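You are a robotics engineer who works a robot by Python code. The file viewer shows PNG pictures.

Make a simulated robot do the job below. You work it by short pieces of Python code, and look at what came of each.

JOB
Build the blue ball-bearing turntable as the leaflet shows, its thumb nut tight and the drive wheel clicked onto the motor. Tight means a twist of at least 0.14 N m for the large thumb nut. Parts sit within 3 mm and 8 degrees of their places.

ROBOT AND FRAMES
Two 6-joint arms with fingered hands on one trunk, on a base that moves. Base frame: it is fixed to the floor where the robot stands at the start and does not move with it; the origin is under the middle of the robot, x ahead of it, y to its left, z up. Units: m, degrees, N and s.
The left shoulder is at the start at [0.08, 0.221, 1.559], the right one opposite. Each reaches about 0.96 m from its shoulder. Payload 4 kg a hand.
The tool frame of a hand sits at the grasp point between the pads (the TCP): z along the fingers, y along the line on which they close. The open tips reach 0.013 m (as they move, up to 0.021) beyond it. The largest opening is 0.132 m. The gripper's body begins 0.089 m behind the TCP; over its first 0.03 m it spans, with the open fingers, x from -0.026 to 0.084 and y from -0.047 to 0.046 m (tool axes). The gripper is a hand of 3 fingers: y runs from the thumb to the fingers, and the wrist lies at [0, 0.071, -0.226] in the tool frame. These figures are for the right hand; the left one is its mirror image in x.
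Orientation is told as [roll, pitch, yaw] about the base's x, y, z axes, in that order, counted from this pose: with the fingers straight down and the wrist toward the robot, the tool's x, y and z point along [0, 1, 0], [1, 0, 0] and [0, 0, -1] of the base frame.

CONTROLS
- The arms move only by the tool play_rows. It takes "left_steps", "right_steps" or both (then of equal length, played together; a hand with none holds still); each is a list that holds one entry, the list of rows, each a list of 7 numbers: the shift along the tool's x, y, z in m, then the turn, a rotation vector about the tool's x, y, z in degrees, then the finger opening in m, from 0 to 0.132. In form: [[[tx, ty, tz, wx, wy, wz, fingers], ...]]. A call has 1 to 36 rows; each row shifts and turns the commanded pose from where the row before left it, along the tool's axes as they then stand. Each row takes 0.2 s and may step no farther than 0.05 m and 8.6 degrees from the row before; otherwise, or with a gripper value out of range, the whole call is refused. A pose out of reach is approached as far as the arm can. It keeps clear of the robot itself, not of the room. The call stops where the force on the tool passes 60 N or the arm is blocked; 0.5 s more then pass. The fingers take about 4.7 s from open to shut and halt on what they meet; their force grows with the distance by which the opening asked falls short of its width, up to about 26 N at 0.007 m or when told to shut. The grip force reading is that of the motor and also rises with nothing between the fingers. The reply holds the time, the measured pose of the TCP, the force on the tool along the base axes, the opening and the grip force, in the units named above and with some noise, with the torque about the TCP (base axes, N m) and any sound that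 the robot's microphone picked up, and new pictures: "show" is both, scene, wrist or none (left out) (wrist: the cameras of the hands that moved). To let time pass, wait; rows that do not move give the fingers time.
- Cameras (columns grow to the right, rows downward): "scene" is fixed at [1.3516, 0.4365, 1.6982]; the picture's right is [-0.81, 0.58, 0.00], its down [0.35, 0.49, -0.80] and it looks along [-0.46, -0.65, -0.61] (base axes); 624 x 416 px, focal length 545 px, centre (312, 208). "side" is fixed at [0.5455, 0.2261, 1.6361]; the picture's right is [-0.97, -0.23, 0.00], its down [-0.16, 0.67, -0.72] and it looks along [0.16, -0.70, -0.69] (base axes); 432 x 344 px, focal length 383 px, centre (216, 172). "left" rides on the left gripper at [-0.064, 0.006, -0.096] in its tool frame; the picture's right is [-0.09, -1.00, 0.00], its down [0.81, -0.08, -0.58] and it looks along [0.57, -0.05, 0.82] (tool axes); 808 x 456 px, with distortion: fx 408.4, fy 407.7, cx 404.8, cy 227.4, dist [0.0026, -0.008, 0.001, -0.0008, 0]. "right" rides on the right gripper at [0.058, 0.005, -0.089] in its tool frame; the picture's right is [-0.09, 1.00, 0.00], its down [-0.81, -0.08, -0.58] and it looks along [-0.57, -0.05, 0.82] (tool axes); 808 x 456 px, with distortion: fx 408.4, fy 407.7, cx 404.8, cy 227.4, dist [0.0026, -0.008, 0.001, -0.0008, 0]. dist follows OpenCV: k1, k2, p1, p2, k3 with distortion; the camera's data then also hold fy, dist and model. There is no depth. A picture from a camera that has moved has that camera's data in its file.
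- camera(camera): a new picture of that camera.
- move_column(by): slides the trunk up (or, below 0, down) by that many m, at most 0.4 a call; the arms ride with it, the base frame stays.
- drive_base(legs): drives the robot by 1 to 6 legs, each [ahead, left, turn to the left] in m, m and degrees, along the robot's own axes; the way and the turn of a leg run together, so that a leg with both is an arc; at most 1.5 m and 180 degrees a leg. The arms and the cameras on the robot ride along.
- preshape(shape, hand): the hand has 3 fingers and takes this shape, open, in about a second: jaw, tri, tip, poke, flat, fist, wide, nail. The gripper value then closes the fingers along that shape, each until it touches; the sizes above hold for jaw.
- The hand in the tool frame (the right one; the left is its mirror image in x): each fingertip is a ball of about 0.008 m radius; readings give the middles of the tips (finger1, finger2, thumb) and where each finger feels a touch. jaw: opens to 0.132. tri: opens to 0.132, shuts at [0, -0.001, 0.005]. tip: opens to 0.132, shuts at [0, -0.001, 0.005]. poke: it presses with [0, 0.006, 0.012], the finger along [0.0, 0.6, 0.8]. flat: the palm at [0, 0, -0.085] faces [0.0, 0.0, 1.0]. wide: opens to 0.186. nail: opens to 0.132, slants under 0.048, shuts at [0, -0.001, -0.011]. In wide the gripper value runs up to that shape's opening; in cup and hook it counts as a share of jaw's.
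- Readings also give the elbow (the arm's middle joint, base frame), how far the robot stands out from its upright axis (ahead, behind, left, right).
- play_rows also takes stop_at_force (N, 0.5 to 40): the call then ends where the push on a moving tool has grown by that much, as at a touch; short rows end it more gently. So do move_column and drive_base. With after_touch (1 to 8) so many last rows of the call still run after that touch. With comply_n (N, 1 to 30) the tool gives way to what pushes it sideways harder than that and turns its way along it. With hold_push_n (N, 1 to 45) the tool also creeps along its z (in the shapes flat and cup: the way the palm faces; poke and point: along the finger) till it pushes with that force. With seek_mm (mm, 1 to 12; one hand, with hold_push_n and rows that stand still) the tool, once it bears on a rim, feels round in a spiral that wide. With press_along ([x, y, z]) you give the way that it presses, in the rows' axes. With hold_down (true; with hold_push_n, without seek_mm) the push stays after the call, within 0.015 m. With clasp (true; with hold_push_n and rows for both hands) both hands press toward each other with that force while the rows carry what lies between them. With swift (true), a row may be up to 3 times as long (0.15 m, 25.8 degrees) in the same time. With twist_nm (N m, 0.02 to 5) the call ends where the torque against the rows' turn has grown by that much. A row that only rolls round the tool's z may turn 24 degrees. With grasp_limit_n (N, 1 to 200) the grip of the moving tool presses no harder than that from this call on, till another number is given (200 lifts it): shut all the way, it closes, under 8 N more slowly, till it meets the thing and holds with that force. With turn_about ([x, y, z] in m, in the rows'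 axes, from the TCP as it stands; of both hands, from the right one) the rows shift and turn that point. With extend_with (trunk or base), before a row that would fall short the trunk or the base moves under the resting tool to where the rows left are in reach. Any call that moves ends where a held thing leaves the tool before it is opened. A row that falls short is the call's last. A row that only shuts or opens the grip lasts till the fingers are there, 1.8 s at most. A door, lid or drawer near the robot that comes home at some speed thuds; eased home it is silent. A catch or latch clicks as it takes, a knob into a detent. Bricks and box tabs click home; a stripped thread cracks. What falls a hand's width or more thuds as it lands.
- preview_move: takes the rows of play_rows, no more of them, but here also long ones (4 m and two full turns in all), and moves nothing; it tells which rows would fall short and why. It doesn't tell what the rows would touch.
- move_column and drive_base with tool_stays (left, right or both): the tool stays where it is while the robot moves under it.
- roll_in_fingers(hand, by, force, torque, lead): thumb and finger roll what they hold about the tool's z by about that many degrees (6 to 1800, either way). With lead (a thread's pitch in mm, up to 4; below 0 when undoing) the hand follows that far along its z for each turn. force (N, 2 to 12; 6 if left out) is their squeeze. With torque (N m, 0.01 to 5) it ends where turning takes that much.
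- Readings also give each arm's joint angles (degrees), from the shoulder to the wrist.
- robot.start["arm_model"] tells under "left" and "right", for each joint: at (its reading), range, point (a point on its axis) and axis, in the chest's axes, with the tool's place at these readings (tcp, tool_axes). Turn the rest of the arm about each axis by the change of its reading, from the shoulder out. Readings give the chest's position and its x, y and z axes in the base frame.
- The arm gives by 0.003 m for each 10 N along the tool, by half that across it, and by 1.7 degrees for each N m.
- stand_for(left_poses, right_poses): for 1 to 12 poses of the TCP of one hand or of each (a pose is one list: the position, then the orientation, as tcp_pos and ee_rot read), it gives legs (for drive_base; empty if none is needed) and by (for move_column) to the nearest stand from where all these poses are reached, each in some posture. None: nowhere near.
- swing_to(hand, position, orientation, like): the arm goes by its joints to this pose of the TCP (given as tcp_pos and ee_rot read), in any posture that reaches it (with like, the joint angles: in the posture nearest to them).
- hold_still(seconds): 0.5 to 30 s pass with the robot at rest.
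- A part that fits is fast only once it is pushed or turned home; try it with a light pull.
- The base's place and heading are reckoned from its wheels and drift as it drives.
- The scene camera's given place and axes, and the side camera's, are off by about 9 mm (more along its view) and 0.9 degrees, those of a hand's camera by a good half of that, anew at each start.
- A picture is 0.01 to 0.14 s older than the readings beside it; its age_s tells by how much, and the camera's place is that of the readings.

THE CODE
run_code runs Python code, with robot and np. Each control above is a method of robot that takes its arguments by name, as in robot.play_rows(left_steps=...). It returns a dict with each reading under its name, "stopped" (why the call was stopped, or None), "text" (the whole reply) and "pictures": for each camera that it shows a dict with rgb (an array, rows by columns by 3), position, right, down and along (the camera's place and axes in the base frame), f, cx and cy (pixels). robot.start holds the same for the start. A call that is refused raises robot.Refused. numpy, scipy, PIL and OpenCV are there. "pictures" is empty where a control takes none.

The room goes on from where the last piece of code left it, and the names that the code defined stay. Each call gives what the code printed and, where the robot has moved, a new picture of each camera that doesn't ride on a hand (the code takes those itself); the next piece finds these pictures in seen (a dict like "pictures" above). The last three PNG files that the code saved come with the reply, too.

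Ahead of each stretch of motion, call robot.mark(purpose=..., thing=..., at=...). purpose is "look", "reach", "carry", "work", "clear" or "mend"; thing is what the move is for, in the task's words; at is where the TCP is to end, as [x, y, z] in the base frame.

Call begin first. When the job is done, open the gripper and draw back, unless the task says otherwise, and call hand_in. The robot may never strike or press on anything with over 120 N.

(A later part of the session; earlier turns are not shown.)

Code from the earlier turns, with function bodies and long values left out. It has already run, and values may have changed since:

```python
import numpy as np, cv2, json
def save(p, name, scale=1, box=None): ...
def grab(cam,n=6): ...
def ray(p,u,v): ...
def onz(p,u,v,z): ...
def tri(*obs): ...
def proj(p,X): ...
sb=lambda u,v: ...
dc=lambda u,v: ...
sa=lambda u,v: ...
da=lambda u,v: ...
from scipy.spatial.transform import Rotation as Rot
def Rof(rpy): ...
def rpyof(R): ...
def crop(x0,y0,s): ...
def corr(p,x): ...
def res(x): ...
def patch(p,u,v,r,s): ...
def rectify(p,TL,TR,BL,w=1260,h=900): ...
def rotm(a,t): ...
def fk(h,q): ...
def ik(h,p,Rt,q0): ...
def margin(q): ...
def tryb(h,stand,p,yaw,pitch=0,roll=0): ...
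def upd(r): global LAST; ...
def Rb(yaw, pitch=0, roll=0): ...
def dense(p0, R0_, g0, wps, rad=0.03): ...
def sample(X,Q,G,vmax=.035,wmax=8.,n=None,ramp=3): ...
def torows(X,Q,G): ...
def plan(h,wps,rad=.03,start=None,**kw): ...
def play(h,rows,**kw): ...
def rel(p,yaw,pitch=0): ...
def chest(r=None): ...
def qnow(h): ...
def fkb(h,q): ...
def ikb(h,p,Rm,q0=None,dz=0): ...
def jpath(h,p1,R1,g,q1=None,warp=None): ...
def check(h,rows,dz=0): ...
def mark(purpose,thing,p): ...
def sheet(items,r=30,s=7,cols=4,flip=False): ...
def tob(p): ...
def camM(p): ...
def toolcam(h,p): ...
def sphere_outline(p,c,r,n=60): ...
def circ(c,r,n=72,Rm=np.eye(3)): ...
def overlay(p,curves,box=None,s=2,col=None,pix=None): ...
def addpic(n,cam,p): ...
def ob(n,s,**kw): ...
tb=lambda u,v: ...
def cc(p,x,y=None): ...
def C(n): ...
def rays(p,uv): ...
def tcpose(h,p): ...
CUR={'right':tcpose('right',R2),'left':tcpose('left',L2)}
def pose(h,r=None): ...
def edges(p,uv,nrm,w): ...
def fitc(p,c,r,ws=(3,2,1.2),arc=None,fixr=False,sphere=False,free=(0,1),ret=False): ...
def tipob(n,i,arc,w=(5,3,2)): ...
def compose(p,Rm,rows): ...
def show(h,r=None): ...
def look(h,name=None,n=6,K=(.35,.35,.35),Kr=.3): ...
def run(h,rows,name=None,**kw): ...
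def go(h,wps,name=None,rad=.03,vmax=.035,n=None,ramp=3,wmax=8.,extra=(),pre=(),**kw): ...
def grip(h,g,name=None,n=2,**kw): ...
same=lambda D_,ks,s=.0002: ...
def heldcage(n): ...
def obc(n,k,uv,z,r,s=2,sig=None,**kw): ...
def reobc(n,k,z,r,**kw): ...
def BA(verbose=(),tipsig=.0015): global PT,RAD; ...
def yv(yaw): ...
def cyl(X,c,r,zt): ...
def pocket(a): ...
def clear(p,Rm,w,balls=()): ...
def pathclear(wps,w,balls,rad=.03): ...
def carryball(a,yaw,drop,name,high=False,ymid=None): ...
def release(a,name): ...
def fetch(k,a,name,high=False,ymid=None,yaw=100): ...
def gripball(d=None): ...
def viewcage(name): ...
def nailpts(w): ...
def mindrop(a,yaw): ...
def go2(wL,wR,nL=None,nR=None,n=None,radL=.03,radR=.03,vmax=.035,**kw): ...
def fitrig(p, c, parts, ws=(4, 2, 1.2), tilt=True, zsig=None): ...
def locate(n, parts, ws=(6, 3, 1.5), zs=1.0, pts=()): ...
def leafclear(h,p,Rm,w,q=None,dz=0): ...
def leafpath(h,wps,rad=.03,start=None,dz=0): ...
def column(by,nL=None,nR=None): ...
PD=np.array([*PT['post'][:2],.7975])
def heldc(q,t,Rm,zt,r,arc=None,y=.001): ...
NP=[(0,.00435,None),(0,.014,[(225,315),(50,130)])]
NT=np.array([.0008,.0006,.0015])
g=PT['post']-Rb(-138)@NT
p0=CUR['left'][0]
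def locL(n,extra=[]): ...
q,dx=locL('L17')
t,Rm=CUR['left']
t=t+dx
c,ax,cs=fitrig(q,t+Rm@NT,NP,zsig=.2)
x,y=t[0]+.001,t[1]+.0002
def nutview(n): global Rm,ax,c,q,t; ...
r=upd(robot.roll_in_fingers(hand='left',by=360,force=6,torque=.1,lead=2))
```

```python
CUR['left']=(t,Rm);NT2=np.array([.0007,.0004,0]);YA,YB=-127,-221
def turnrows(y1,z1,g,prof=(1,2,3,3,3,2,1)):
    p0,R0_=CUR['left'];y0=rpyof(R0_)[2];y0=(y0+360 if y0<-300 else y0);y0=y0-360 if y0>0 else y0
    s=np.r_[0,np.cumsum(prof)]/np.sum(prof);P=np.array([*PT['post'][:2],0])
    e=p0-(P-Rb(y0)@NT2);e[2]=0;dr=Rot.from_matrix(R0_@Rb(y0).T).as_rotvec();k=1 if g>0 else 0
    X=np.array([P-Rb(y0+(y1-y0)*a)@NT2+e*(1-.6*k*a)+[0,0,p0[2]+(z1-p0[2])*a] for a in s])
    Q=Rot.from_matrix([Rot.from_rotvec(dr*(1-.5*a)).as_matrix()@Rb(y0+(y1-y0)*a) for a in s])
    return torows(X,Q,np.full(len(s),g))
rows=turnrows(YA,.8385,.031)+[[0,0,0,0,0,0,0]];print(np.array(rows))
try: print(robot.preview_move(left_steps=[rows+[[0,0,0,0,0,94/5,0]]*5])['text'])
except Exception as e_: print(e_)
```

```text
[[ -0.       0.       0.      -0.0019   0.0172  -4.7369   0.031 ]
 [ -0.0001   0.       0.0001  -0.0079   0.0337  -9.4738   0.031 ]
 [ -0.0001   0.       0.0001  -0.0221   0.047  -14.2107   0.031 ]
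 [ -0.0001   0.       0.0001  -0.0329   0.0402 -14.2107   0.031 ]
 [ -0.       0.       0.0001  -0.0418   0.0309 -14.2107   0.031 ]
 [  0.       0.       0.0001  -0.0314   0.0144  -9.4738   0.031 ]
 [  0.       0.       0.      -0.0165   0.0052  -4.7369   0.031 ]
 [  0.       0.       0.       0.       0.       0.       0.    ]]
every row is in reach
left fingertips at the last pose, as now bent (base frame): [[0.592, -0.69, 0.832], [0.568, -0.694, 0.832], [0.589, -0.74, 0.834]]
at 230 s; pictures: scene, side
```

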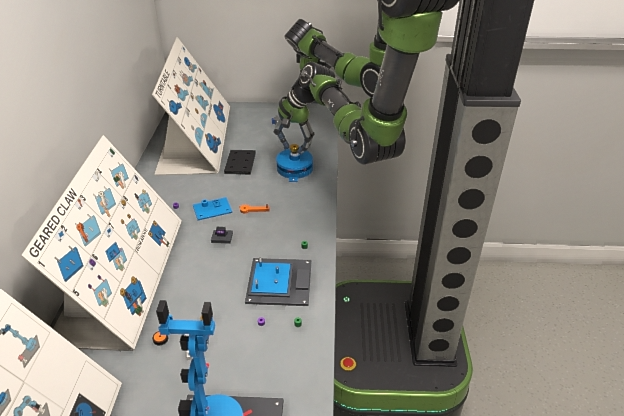

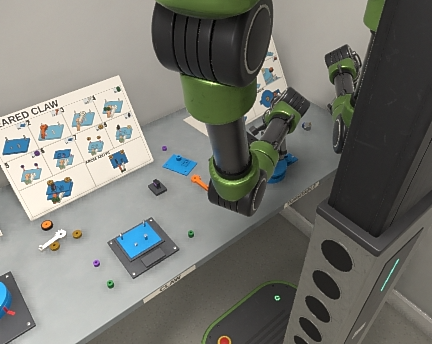

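```python
def turnrows(y1,z1,g,prof=(1,2.2,3,3,3,2.2,1)):
    p0,R0_=CUR['left'];y0=rpyof(R0_)[2];y0=y0-360 if y0>0 else y0
    a=np.array(prof)/np.sum(prof)*(y0-y1);rows=[[0,0,0,0,0,float(b),g] for b in a]
    # all small corrections go in the first row
    tgt=np.array([*PT['post'][:2],z1])-Rb((YA+YB)/2)@NT2;d=tgt-p0;d[:2]*=.5 if g>0 else 0
    tl=Rot.from_matrix(R0_.T@Rb(y0)).as_rotvec(degrees=True)*(.4 if g>0 else 0)
    rows[0][:5]=[*map(float,R0_.T@d),float(tl[0]),float(tl[1])];return rows
import io,contextlib
def quiet(f,*a,**k):
    with contextlib.redirect_stdout(io.StringIO()): return f(*a,**k)
NZ=.8376;NS=0
def stroke(tw=.09,gl=7,first=False):
    global NZ,NS
    rows=([] if first else [[0,0,0,0,0,0,.031]])+turnrows(YA,NZ+.0005,.031)+[[0,0,0,0,0,0,.031],[0,0,0,0,0,0,0]]
    r0=quiet(run,'left',rows,grasp_limit_n=gl);assert r0['stopped'] is None,r0['stopped']
    r=quiet(run,'left',turnrows(YB,CUR['left'][0][2]-.0003,0),'LN',twist_nm=tw);NS+=1
    quiet(nutview,'LN');CUR['left']=(t,Rm);NZ=c[2]
    print(NS,'t',r['time'],'nut top',round(c[2],4),'tcp',t,rpyof(Rm).round(1),'in tool',(Rm.T@(c-t)*1000).round(1),'F0',r0['left_force'],'F',r['left_force'],'Tz',r['left_ft_torque'][2],'w',r['left_gripper_width'],r['left_grasp_force'],r['stopped'],[v for k,v in r.items() if 'sound' in k or 'heard' in k])
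    return r
r=stroke(first=True)
```

```text
1 t 235.2 nut top 0.8364 tcp [ 0.902  -0.1986  0.8377] [ -0.3  -0.1 139. ] in tool [ 1.2 -0.5  1.3] F0 [0.7, -0.5, 0.8] F [-0.9, 1.5, -0.1] Tz 0.01 w 0.0212 7.0 None []
at 235 s; pictures: scene, side, a.png
```

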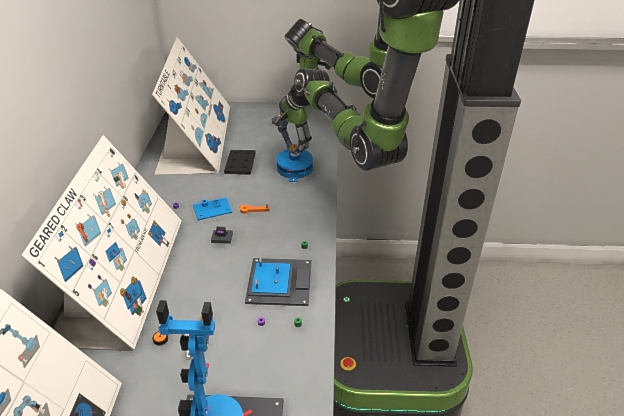

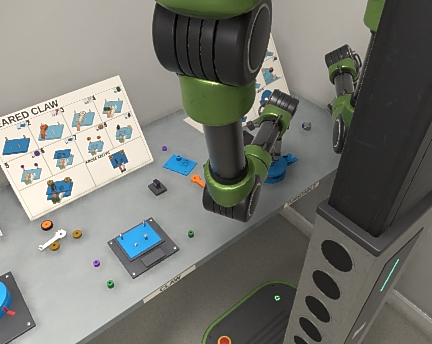

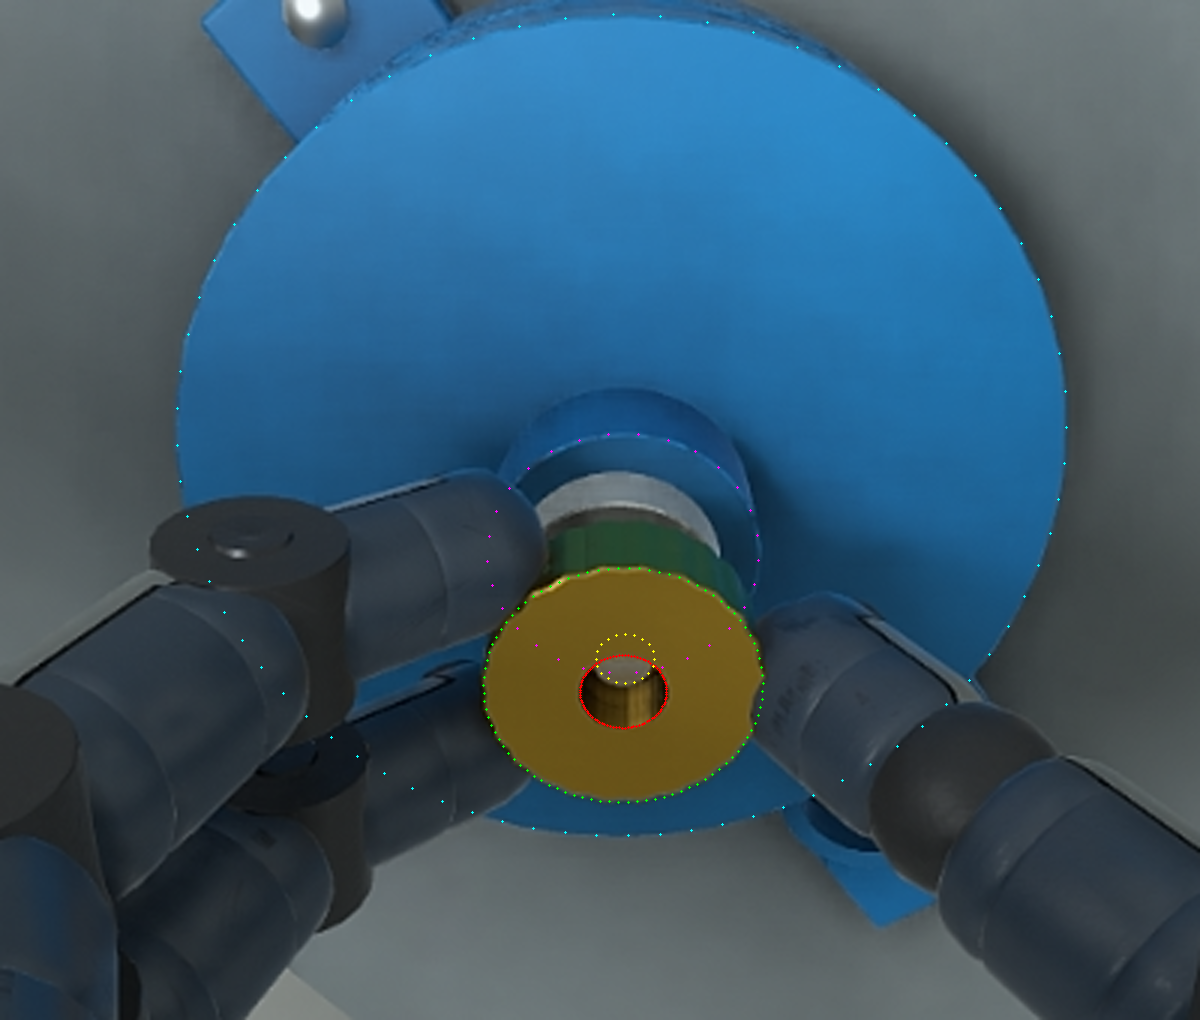

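```python
import inspect
show('left'); show('right')
```

```text
left t 235.2 stop: None | p [ 0.903  -0.2004  0.8366] rpy [ -0.2   0.  138.9] F [-1.6  0.6 -0.1] T [-0.03  0.05  0.01] w 0.0212 gf 7.0 q [ -63.    7.   89.  -16.  -59. -155.] zc 1.4333
   tips [[-0.0126, 0.0174, 0.0047], [0.0122, 0.0162, 0.0054], [-0.0005, -0.0207, 0.0037]] {'left_touch': [[-0.0078, 0.0121, 0.005], [0.0096, 0.0107, 0.0046], [-0.0002, -0.0123, 0.0044]], "left joints allow a turn about the tool's z of": [10.0, -110.0]}
right t 235.2 stop: None | p [ 0.8697 -0.5259  0.8519] rpy [ 0.   0.2 68.4] F [-0.6 -0.2  1.3] T [-0.01 -0.02 -0.02] w 0.0291 gf 0.0 q [  46.   -6.  106.  -37.  -83. -114.] zc 1.4333
   tips [[0.0117, 0.0233, -0.0093], [-0.0122, 0.0236, -0.0103], [-0.0005, -0.0238, -0.0119]] {'left_touch': [[-0.0078, 0.0121, 0.005], [0.0096, 0.0107, 0.0046], [-0.0002, -0.0123, 0.0044]], "left joints allow a turn about the tool's z of": [10.0, -110.0]}
at 235 s; pictures: none, as the robot has not moved
```

```python
mark('work','large thumb nut',[*PT['post'][:2],.834])
for i in range(4):
    r=stroke()
    if r['stopped']: break
```

```text
2 t 241.2 nut top 0.8349 tcp [ 0.9026 -0.199   0.8362] [ -0.3   0.1 138.9] in tool [ 1.9 -0.   1.3] F0 [0.0, -0.2, 0.0] F [-3.6, 0.1, 0.1] Tz 0.05 w 0.0213 6.5 None []
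3 t 247.2 nut top 0.834 tcp [ 0.9029 -0.1982  0.8352] [ -0.2   0.  138.9] in tool [ 3.2 -0.1  1.2] F0 [-1.1, 0.3, 0.9] F [-2.9, -0.6, 0.6] Tz 0.03 w 0.0225 7.2 None []
4 t 253.4 nut top 0.8331 tcp [ 0.9028 -0.1985  0.8343] [ -0.1  -0.  139. ] in tool [ 3.5 -0.1  1.3] F0 [0.5, -0.9, 0.2] F [-3.1, -1.8, 1.2] Tz 0.02 w 0.0201 7.2 None []
5 t 259.3 nut top 0.8316 tcp [ 0.903  -0.1987  0.8332] [ -0.  -0. 139.] in tool [-0.6 -0.   1.5] F0 [1.2, -0.3, -0.2] F [-3.6, -1.7, 0.7] Tz 0.01 w 0.0195 6.6 None []
at 259 s; pictures: scene, side, a.png
```

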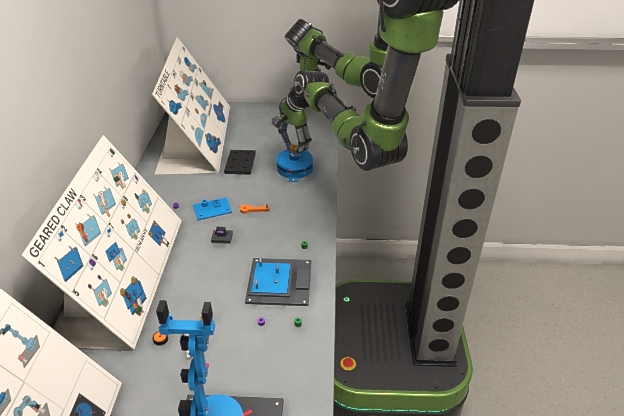

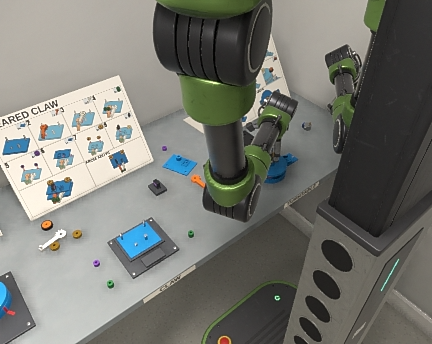

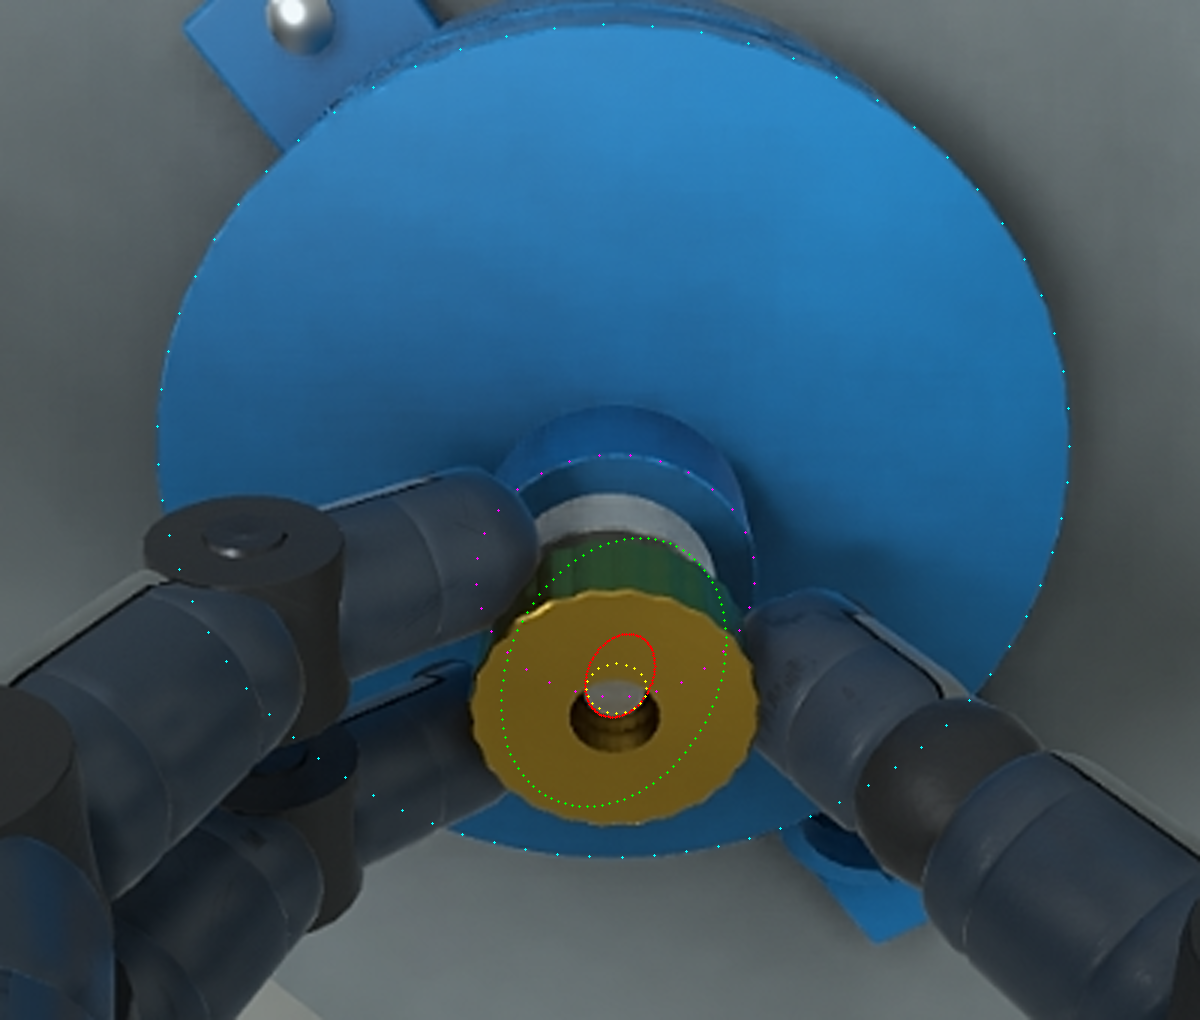

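```python
print(NP,NT,NT2)
q,dx=locL('LN')
cs=[circ([*PT['post'][:2],z],.0138,60) for z in (.833,.835,.837)]
save(overlay(q,cs,(320,140,490,300),6),'a.png')
```

```text
[(0, 0.00435, None), (0, 0.014, [(225, 315), (50, 130)])] [0.0008 0.0006 0.0015] [0.0007 0.0004 0.    ]
camera shift mm [-0.26  0.03  0.5 ] [np.float64(0.05), np.float64(0.5)]
at 259 s; pictures: a.png
```

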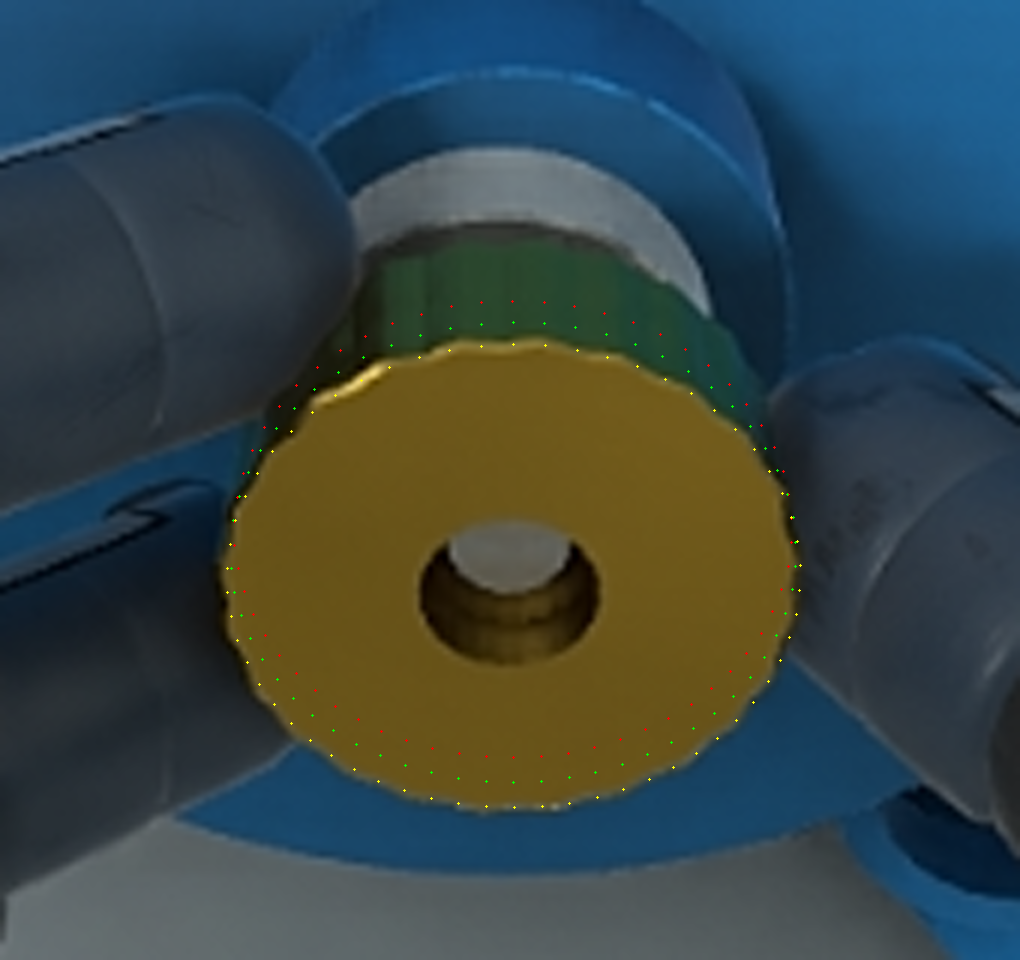

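```python
def nutz(n,z0):
    q,dx=quiet(locL,n)
    c1,r1,e1,k1=fitc(q,[*PT['post'][:2],z0],.0139,ws=(6,3,1.2),arc=[(200,340),(50,130)],fixr=True,free=(2,))
    c2,r2,e2,k2=fitc(q,c1,.00435,ws=(3,1.2),fixr=True,free=(2,))
    c3,r3,e3,k3=fitc(q,c1,.0139,ws=(2,1.2),arc=None,fixr=True,free=(0,1,2))
    return q,dx,c1,c2,c3,(e1,e2,e3)
ims=[]
for n in ['L15','L16','L17','L18','L19','LN']:
    try:
        q,dx,c1,c2,c3,e=nutz(n,.838)
        print(n,dx.round(4),c1[2].round(4),c2[2].round(4),c3.round(4),e,'cam',q['position'].round(4) if 'position' in q else list(q))
        ims.append(np.array(overlay(q,[circ(c1,.0139,40)],(320,140,490,300),3)))
    except Exception as ex: print(n,ex)
save(np.vstack([np.hstack(ims[:3]),np.hstack(ims[3:6])]),'a.png')
```

```text
numpy/_core/fromnumeric.py:3860: RuntimeWarning: Mean of empty slice.
  return _methods._mean(a, axis=axis, dtype=dtype,
numpy/_core/_methods.py:144: RuntimeWarning: invalid value encountered in scalar divide
  ret = ret.dtype.type(ret / rcount)
L15 [-0.0005 -0.0149  0.    ] 0.838 0.8402 [ 0.8645 -0.3472  0.8275] (nan, 0.79, 0.36) cam [1.0322 0.2285 0.8732]
L16 [0. 0. 0.] 0.8364 0.8359 [ 0.7872 -0.4666  0.793 ] (nan, 0.52, 0.42) cam [1.0325 0.2435 0.8862]
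L17 [-0.0008 -0.0002  0.0009] 0.8391 0.837 [ 0.9032 -0.1993  0.8376] (0.32, 0.59, 0.39) cam [ 0.85   -0.1515  0.9564]
L18 [ 0.     -0.0006  0.0011] 0.8394 0.8397 [ 0.9024 -0.1987  0.8397] (0.15, 0.2, 0.23) cam [ 0.8513 -0.1516  0.9397]
L19 [-0.0007  0.001   0.0002] 0.8384 0.8387 [ 0.9024 -0.1986  0.8387] (0.25, 0.44, 0.18) cam [ 0.9164 -0.1313  0.9389]
LN [-0.0003  0.      0.0005] 0.837 0.8372 [ 0.9026 -0.1985  0.8373] (0.25, 0.31, 0.23) cam [ 0.9432 -0.1421  0.9325]
at 259 s; pictures: a.png
```

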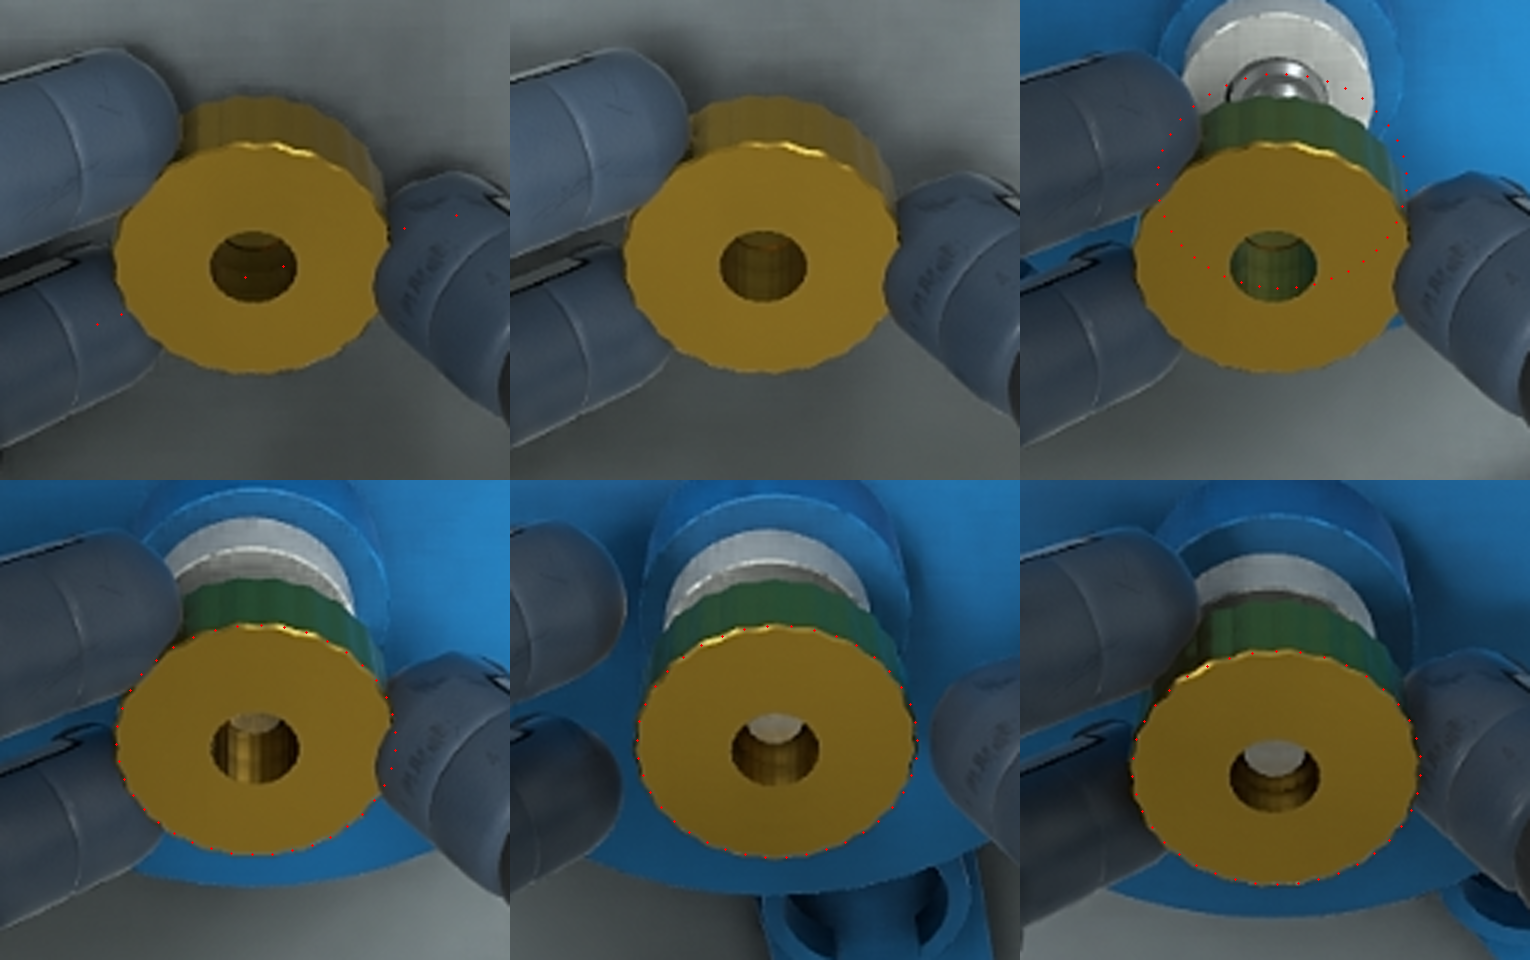

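```python
NZ=.8371
def stroke(tw=.09,gl=7):
    global NZ,NS,q
    rows=[[0,0,0,0,0,0,.031]]+turnrows(YA,NZ+.0003,.031)+[[0,0,0,0,0,0,.031],[0,0,0,0,0,0,0]]
    r0=quiet(run,'left',rows,grasp_limit_n=gl);assert r0['stopped'] is None,r0['stopped']
    r=quiet(run,'left',turnrows(YB,CUR['left'][0][2]-.0003,0),'LN',twist_nm=tw);NS+=1
    q,dx,c1,c2,c3,e=nutz('LN',NZ-.0003);t,Rm=CUR['left'];t=t+dx;CUR['left']=(t,Rm)
    z=(c1[2]+c2[2])/2;assert abs(z-NZ)<.0015,(z,NZ);NZ=z
    save(overlay(q,[circ(c1,.0139,40)],(300,110,510,310),5),'a.png')
    print(NS,'t',r['time'],'nut top',round(z,4),e,'tcp',t,rpyof(Rm).round(1),'F0',r0['left_force'],'F',r['left_force'],'Tz',r['left_ft_torque'][2],'w',r['left_gripper_width'],r['left_grasp_force'],r['stopped'],[v for k,v in r.items() if 'sound' in k or 'heard' in k])
    return r
for i in range(5):
    r=stroke()
    if r['stopped']: break
```

```text
6 t 266.2 nut top 0.8364 (0.36, 0.31, 0.23) tcp [ 0.9032 -0.1985  0.8371] [ -0.1   0.  138.9] F0 [0.8, -0.4, -0.1] F [-2.4, -1.7, -0.2] Tz 0.07 w 0.0185 6.4 None []
7 t 272.3 nut top 0.8364 (0.35, 0.43, 0.19) tcp [ 0.9031 -0.1983  0.8367] [  0.1  -0.  139.1] F0 [-0.5, 0.0, -0.2] F [-2.0, -2.3, 0.1] Tz 0.07 w 0.0172 6.5 None []
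8 t 278.6 nut top 0.8358 (0.24, 0.3, 0.18) tcp [ 0.9035 -0.1977  0.8366] [ -0.1  -0.  139. ] F0 [-1.4, -0.2, 0.4] F [-1.7, -2.3, -0.4] Tz 0.06 w 0.0206 7.3 None []
9 t 284.6 nut top 0.8361 (0.2, 0.21, 0.23) tcp [ 0.9028 -0.1982  0.8357] [ -0.   0. 139.] F0 [0.1, -0.9, -0.3] F [-1.7, -1.7, 0.0] Tz 0.02 w 0.0197 7.1 None []
10 t 290.4 nut top 0.8353 (0.33, 0.22, 0.19) tcp [ 0.9033 -0.1978  0.8356] [ -0.1   0.  139. ] F0 [-0.1, -0.2, 0.0] F [-2.6, -1.1, -0.3] Tz 0.01 w 0.0206 7.1 None []
at 290 s; pictures: scene, side, a.png
```

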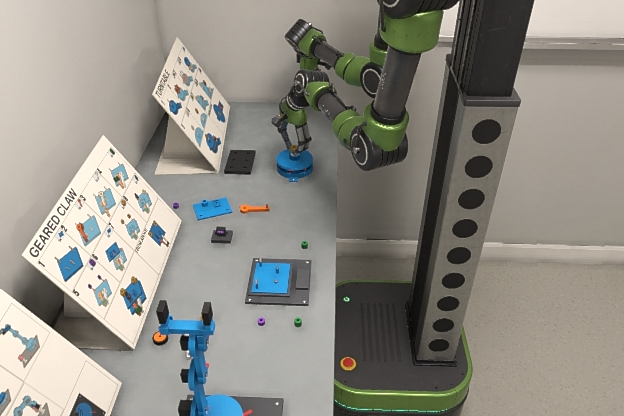

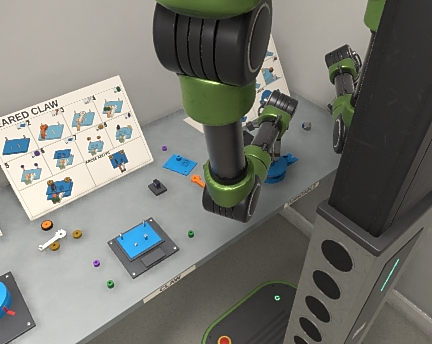

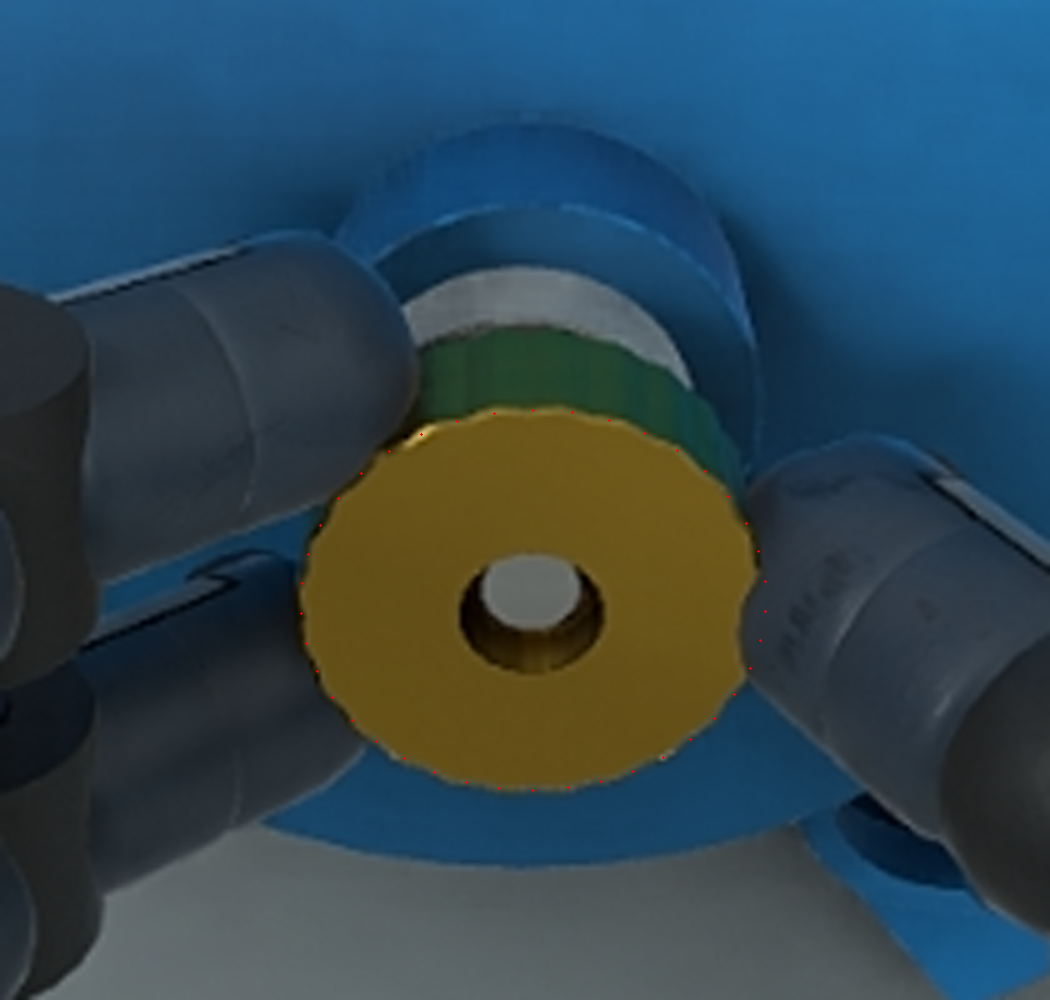

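```python
for i in range(5):
    r=stroke()
    if r['stopped']: break
```

```text
11 t 296.9 nut top 0.8353 (0.2, 0.44, 0.24) tcp [ 0.9029 -0.1981  0.8354] [  0.    0.  139.1] F0 [-0.2, -0.4, -0.4] F [-1.3, -1.5, -0.4] Tz 0.04 w 0.0196 7.4 None []
12 t 303.7 nut top 0.835 (0.2, 0.42, 0.21) tcp [ 0.9032 -0.1981  0.8359] [ -0.1  -0.1 140.6] F0 [-0.1, 1.1, 0.5] F [0.5, -1.5, -0.2] Tz 0.09 w 0.019 7.2 stopped in row 7 (left hand): the torque grew by the amount asked; the commanded pose is now the measured one []
at 304 s; pictures: scene, side, a.png
```

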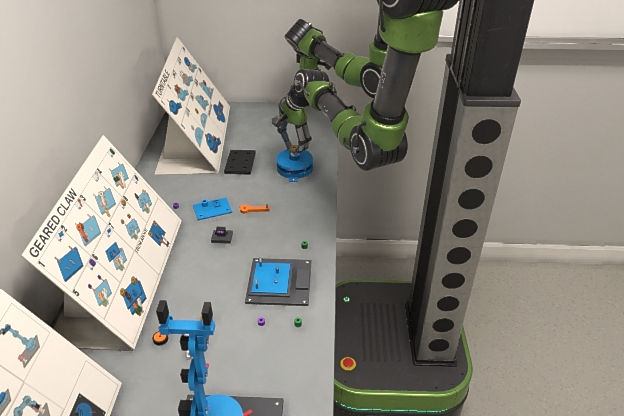

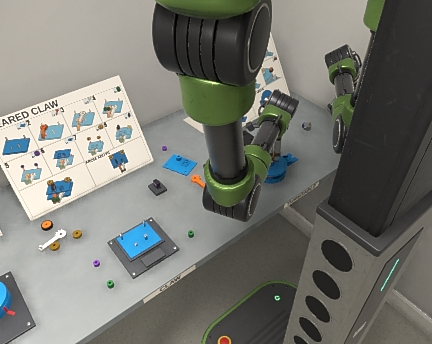

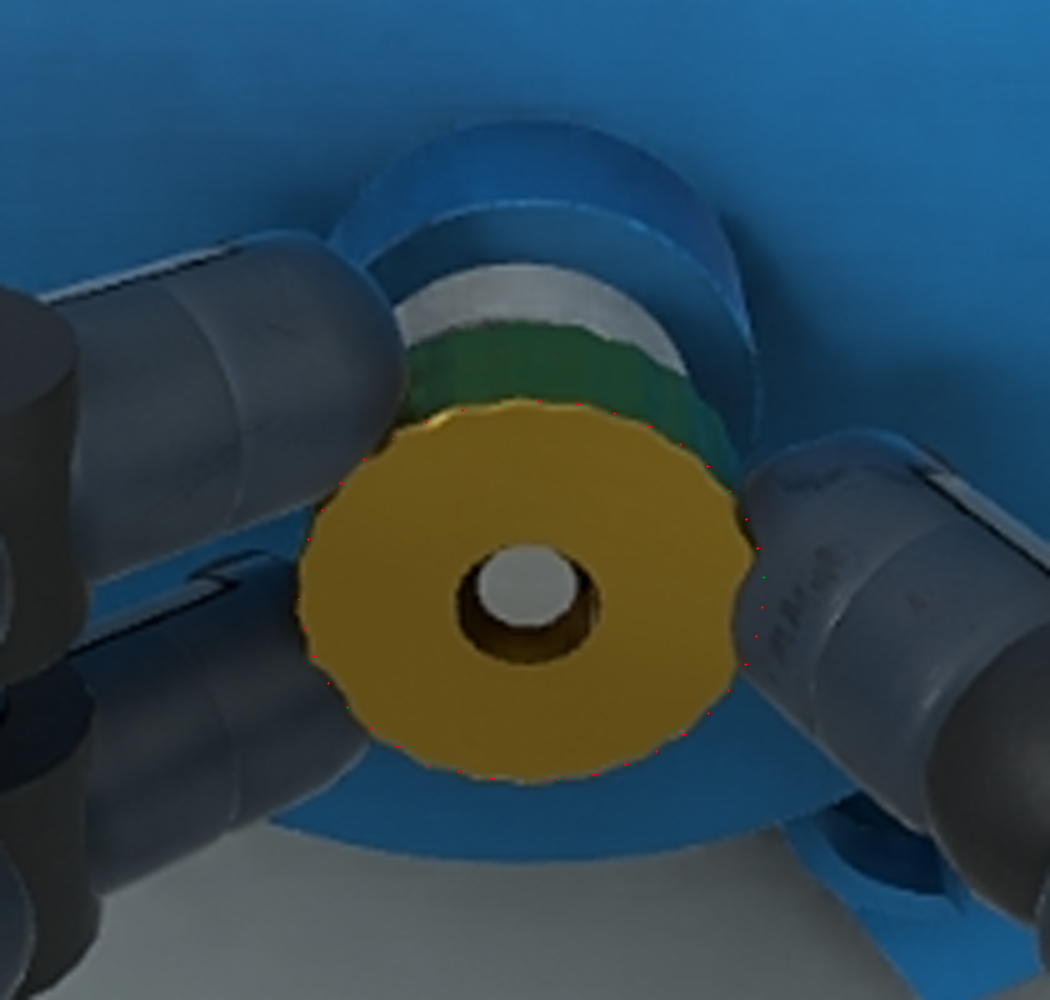

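```python
q,dx=locL('LN')
print('nut bottom',fitc(q,[*PT['post'][:2],.825],.0139,ws=(5,3,1.2),arc=[(65,115)],fixr=True,free=(2,)))
cb=fitc(q,[*PT['post'][:2],.825],.0139,ws=(5,3,1.2),arc=[(65,115)],fixr=True,free=(2,))[0]
print({k:v for k,v in RAD.items()}); print({k:np.round(v,4) for k,v in PT.items()})
q7,dx=locL('L17')
im1=overlay(q,[circ(cb,.0139,60),circ([*PT['post'][:2],.8115],.012,60),circ([*PT['post'][:2],.8215],.012,60)],(340,110,480,250),5)
im2=overlay(q7,[circ([*PT['post'][:2],.8245],.012,60),circ([*PT['post'][:2],.8115],.012,60),circ([*PT['post'][:2],.8215],.012,60)],(340,90,480,230),5)
save(np.hstack([im1,im2]),'a.png')
T=[robot.camera(camera='left').get('left_ft_torque') for i in range(3)];print(T)
```

```text
camera shift mm [ 0.07 -0.1   0.38] [np.float64(0.12), np.float64(0.46)]
nut bottom (array([ 0.9026, -0.1988,  0.8249]), 0.0139, 0.38, 10)
{'rim': np.float64(0.05016709107668231), 'seat': np.float64(0.014625381925203974), 'cage': np.float64(0.011928162459795178), 'pk205': np.float64(0.008418699735602624), 'pk265': np.float64(0.008406689373054074), 'post': np.float64(0.0030227928336890196), 'platter': np.float64(0.006429419727306501), 'phub': np.float64(0.0158188713455283), 'pdisc': np.float64(0.054832753735335686), 'nutB': np.float64(0.0032286053313063823), 'nutC': np.float64(0.0032299847430861685), 'purple': np.float64(0.0033963002198727043), 'wheel': np.float64(0.012605331800707237), 'washer': np.float64(0.006400655837103201), 'wout': np.float64(0.012024571700553778), 'purple2': np.float64(0.0033750838673094054), 'nutA': np.float64(0.004339721581936921), 'nout': np.float64(0.01397357377256163)}
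{'nutA': array([1.085 , 0.1976, 0.7724]), 'wheel': array([1.1452, 0.4596, 0.7707]), 'platter': array([0.9518, 0.4716, 0.7808]), 'green': array([0.8574, 0.4078, 0.7748]), 'purple': array([0.9377, 0.407 , 0.7693]), 'scr1': array([0.97  , 0.217 , 0.7672]), 'scr2': array([0.8458, 0.2185, 0.7672]), 'scr3': array([0.8458, 0.3472, 0.7673]), 'scr4': array([0.9709, 0.3457, 0.7673]), 'scr5': array([0.8861, 0.605 , 0.7668]), 'washer': array([ 1.2637, -0.1075,  0.7666]), 'leafBL': array([ 1.1323, -0.1625,  0.7624]), 'leafBR': array([ 1.1636, -0.5843,  0.7624]), 'leafTL': array([ 1.2823, -0.1516,  1.0259]), 'leafTR': array([ 1.3139, -0.5723,  1.0226]), 'purple2': array([1.2202, 0.0057, 0.7684]), 'pin': array([0.9143, 0.2665, 0.7919]), 'stud': array([0.9548, 0.2472, 0.8047]), 'cage': array([0.9021, 0.0263, 0.7743]), 'bscrew': array([ 0.902 , -0.1347,  0.7658]), 'post': array([ 0.9026, -0.1988,  0.8325]), 'nutB': array([1.058 , 0.4059, 0.7724]), 'nutC': array([1.0585, 0.471 , 0.7724]), 'bscrew2': array([ 0.9017, -0.3104,  0.7658]), 'tabA': array([ 0.8806, -0.3162,  0.7651]), 'tabB': array([ 0.922 , -0.3168,  0.7651]), 'tabC': array([ 0.8896, -0.1278,  0.7651]), 'tabD': array([ 0.9157, -0.127 ,  0.7651]), 'shaft': array([ 0.9715, -0.4776,  0.791 ]), 'tr1': array([ 1.1114, -0.1615,  0.7722]), 'tr2': array([ 1.0307, -0.1611,  0.7722]), 'tr3': array([ 1.0306, -0.2795,  0.7722]), 'tr4': array([ 1.1114, -0.2801,  0.7722]), 'b1': array([ 1.0529, -0.2611,  0.7773]), 'b2': array([ 1.0534, -0.2205,  0.7773]), 'b3': array([ 1.0528, -0.1804,  0.7773]), 'b4': array([ 1.0933, -0.2613,  0.7772]), 'b5': array([ 1.0934, -0.2209,  0.7772]), 'b6': array([ 1.093 , -0.1807,  0.7772]), 'scr6': array([1.0472, 0.6031, 0.7668]), 'scr7': array([1.0493, 0.8005, 0.7668]), 'pin2': array([0.9152, 0.297 , 0.7772]),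 'stud2': array([0.956 , 0.3187, 0.8018]), 'wj': array([1.0902, 0.4405, 0.765 ]), 'clBL': array([1.194 , 0.4906, 0.7625]), 'pk145': array([0.8746, 0.0427, 0.7659]), 'pk205': array([0.8741, 0.0107, 0.7659]), 'pk265': array([ 0.9016, -0.0058,  0.7659]), 'pk25': array([0.93  , 0.0416, 0.7659]), 'rim': array([ 0.9028, -0.1988,  0.7771]), 'seat': array([ 0.902 , -0.2783,  0.7743]), 'phub': array([0.9518, 0.4717, 0.7808]), 'pdisc': array([0.9518, 0.4717, 0.7668]), 'clTR': array([1.3395, 0.0715, 1.0246]), 'clBR': array([1.1891, 0.071 , 0.7628]), 'wout': array([ 1.2636, -0.1075,  0.7666]), 'nout': array([1.085 , 0.1976, 0.7723]), 'sheet': array([ 1.3202, -0.1478,  0.763 ])}
camera shift mm [-0.82 -0.18  0.89] [np.float64(0.03), np.float64(0.03)]
[None, None, None]
at 304 s; pictures: a.png
```

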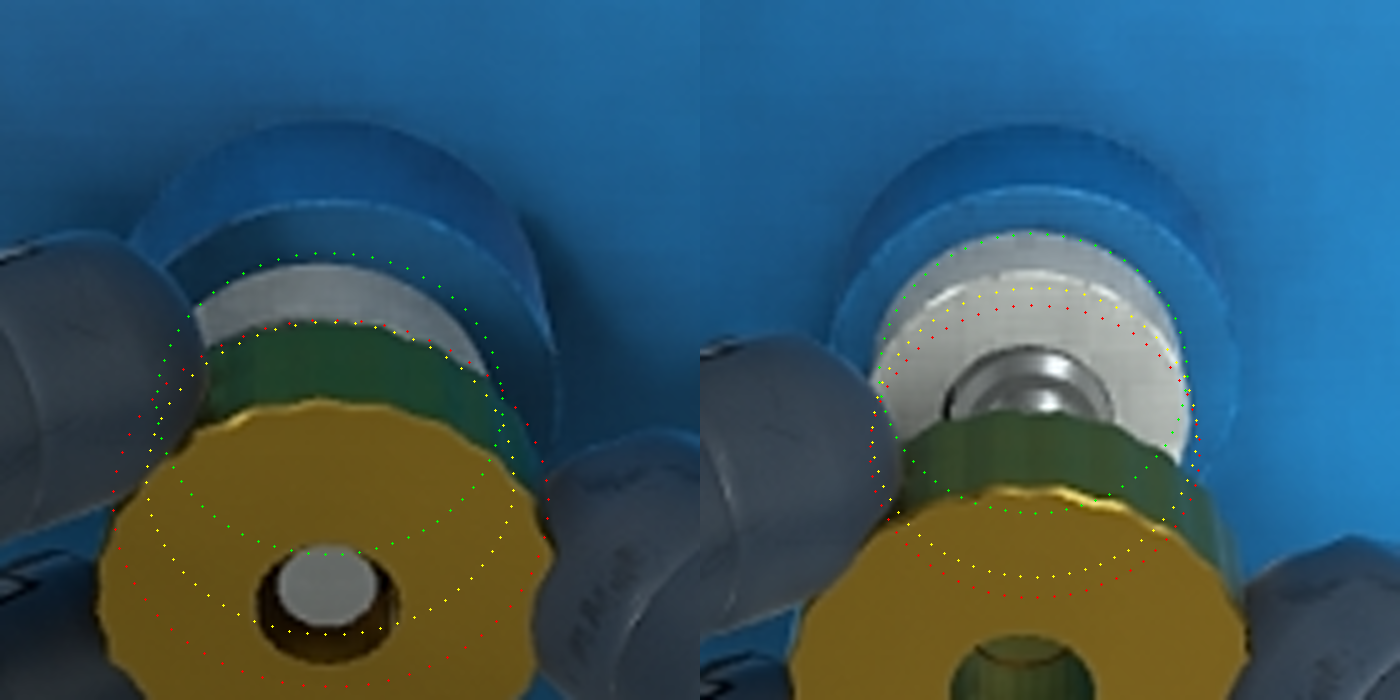

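```python
def stroke2(tw=.2,gl=14,nrow=20):
    global NZ,NS,q
    rows=[[0,0,0,0,0,0,.031]]+turnrows(YA,NZ+.0003,.031)+[[0,0,0,0,0,0,.031],[0,0,0,0,0,0,0],[0,0,0,0,0,0,0]]
    r0=quiet(run,'left',rows,'LM',grasp_limit_n=gl);assert r0['stopped'] is None,r0['stopped']
    r=quiet(run,'left',turnrows(YB,CUR['left'][0][2]-.0002,0,prof=[1]*nrow),'LN',twist_nm=tw);NS+=1
    q,dx,c1,c2,c3,e=nutz('LN',NZ-.0003);t,Rm=CUR['left'];t=t+dx;CUR['left']=(t,Rm)
    z=(c1[2]+c2[2])/2
    if abs(z-NZ)<.0015: NZ=z
    save(overlay(q,[circ(c1,.0139,40)],(300,110,510,310),5),'a.png')
    print(NS,'t',r['time'],'nut top',round(z,4),e,'tcp',t,rpyof(Rm).round(1),'F0',r0['left_force'],'T0',r0['left_ft_torque'],'F',r['left_force'],'T',r['left_ft_torque'],'w',r['left_gripper_width'],r['left_grasp_force'],r['stopped'],[v for k,v in r.items() if 'sound' in k or 'heard' in k])
    return r
r=stroke2();print(r['text'])
```

```text
13 t 311.5 nut top 0.8346 (0.25, 0.37, 0.24) tcp [ 0.9038 -0.2012  0.8351] [   0.    -0.1 -162.6] F0 [1.2, 0.3, -0.4] T0 [0.05, 0.01, 0.03] F [0.3, -2.3, 0.7] T [-0.01, -0.01, 0.14] w 0.02 14.1 stopped in row 9 (left hand): the torque grew by the amount asked; the commanded pose is now the measured one []
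time: 311.5
left_tcp_pos: [0.5843, -0.7189, 0.8353]
left_ee_rot: [0.0, -0.1, 159.1]
left_force: [0.3, -2.3, 0.7]
left_ft_torque: [-0.01, -0.01, 0.14]
left_gripper_width: 0.02
left_grasp_force: 14.1
left_shape: tip
left_fingertips: [[-0.012, 0.0182, 0.0052], [0.0118, 0.014, 0.0039], [0.0002, -0.0178, 0.0025]]
left_touch: [[-0.0086, 0.0139, 0.0057], [0.007, 0.0113, 0.0041], [0.0005, -0.0118, 0.0027]]
left_joint angles: [-68.1, 15.8, 0.0, 76.7, -39.8, -88.8, -95.2]
left_elbow: [0.6115, -0.3621, 1.0818]
right_tcp_pos: [0.3557, -0.9507, 0.8502]
right_ee_rot: [0.0, 0.4, 30.0]
right_force: [-0.4, -0.1, 0.2]
right_ft_torque: [-0.01, 0.01, -0.02]
right_gripper_width: 0.0291
right_grasp_force: 0.1
right_shape: nail
right_fingertips: [[0.0117, 0.0233, -0.0093], [-0.0122, 0.0236, -0.0103], [-0.0005, -0.0238, -0.0119]]
right_joint angles: [45.6, -6.5, 0.0, 106.3, -36.8, -82.6, -114.3]
right_elbow: [0.3776, -0.5733, 1.0576]
left joints allow a turn about the tool's z of: [70.0, -50.0]
trunk travel left (down, up): [-0.687, 0.153]
robot x, y, heading: [0.4565, -0.3541, -37.8]
stands out: [0.392, 0.29, 0.312, 0.608]
chest position: [0.4523, -0.3567, 1.4344]
chest axes: [[0.7891, -0.6143, -0.0014], [0.6143, 0.7891, 0.0017], [0.0001, -0.0022, 1.0]]
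stopped in row 9 (left hand): the torque grew by the amount asked; the commanded pose is now the measured one
at 311 s; pictures: scene, side, a.png
```

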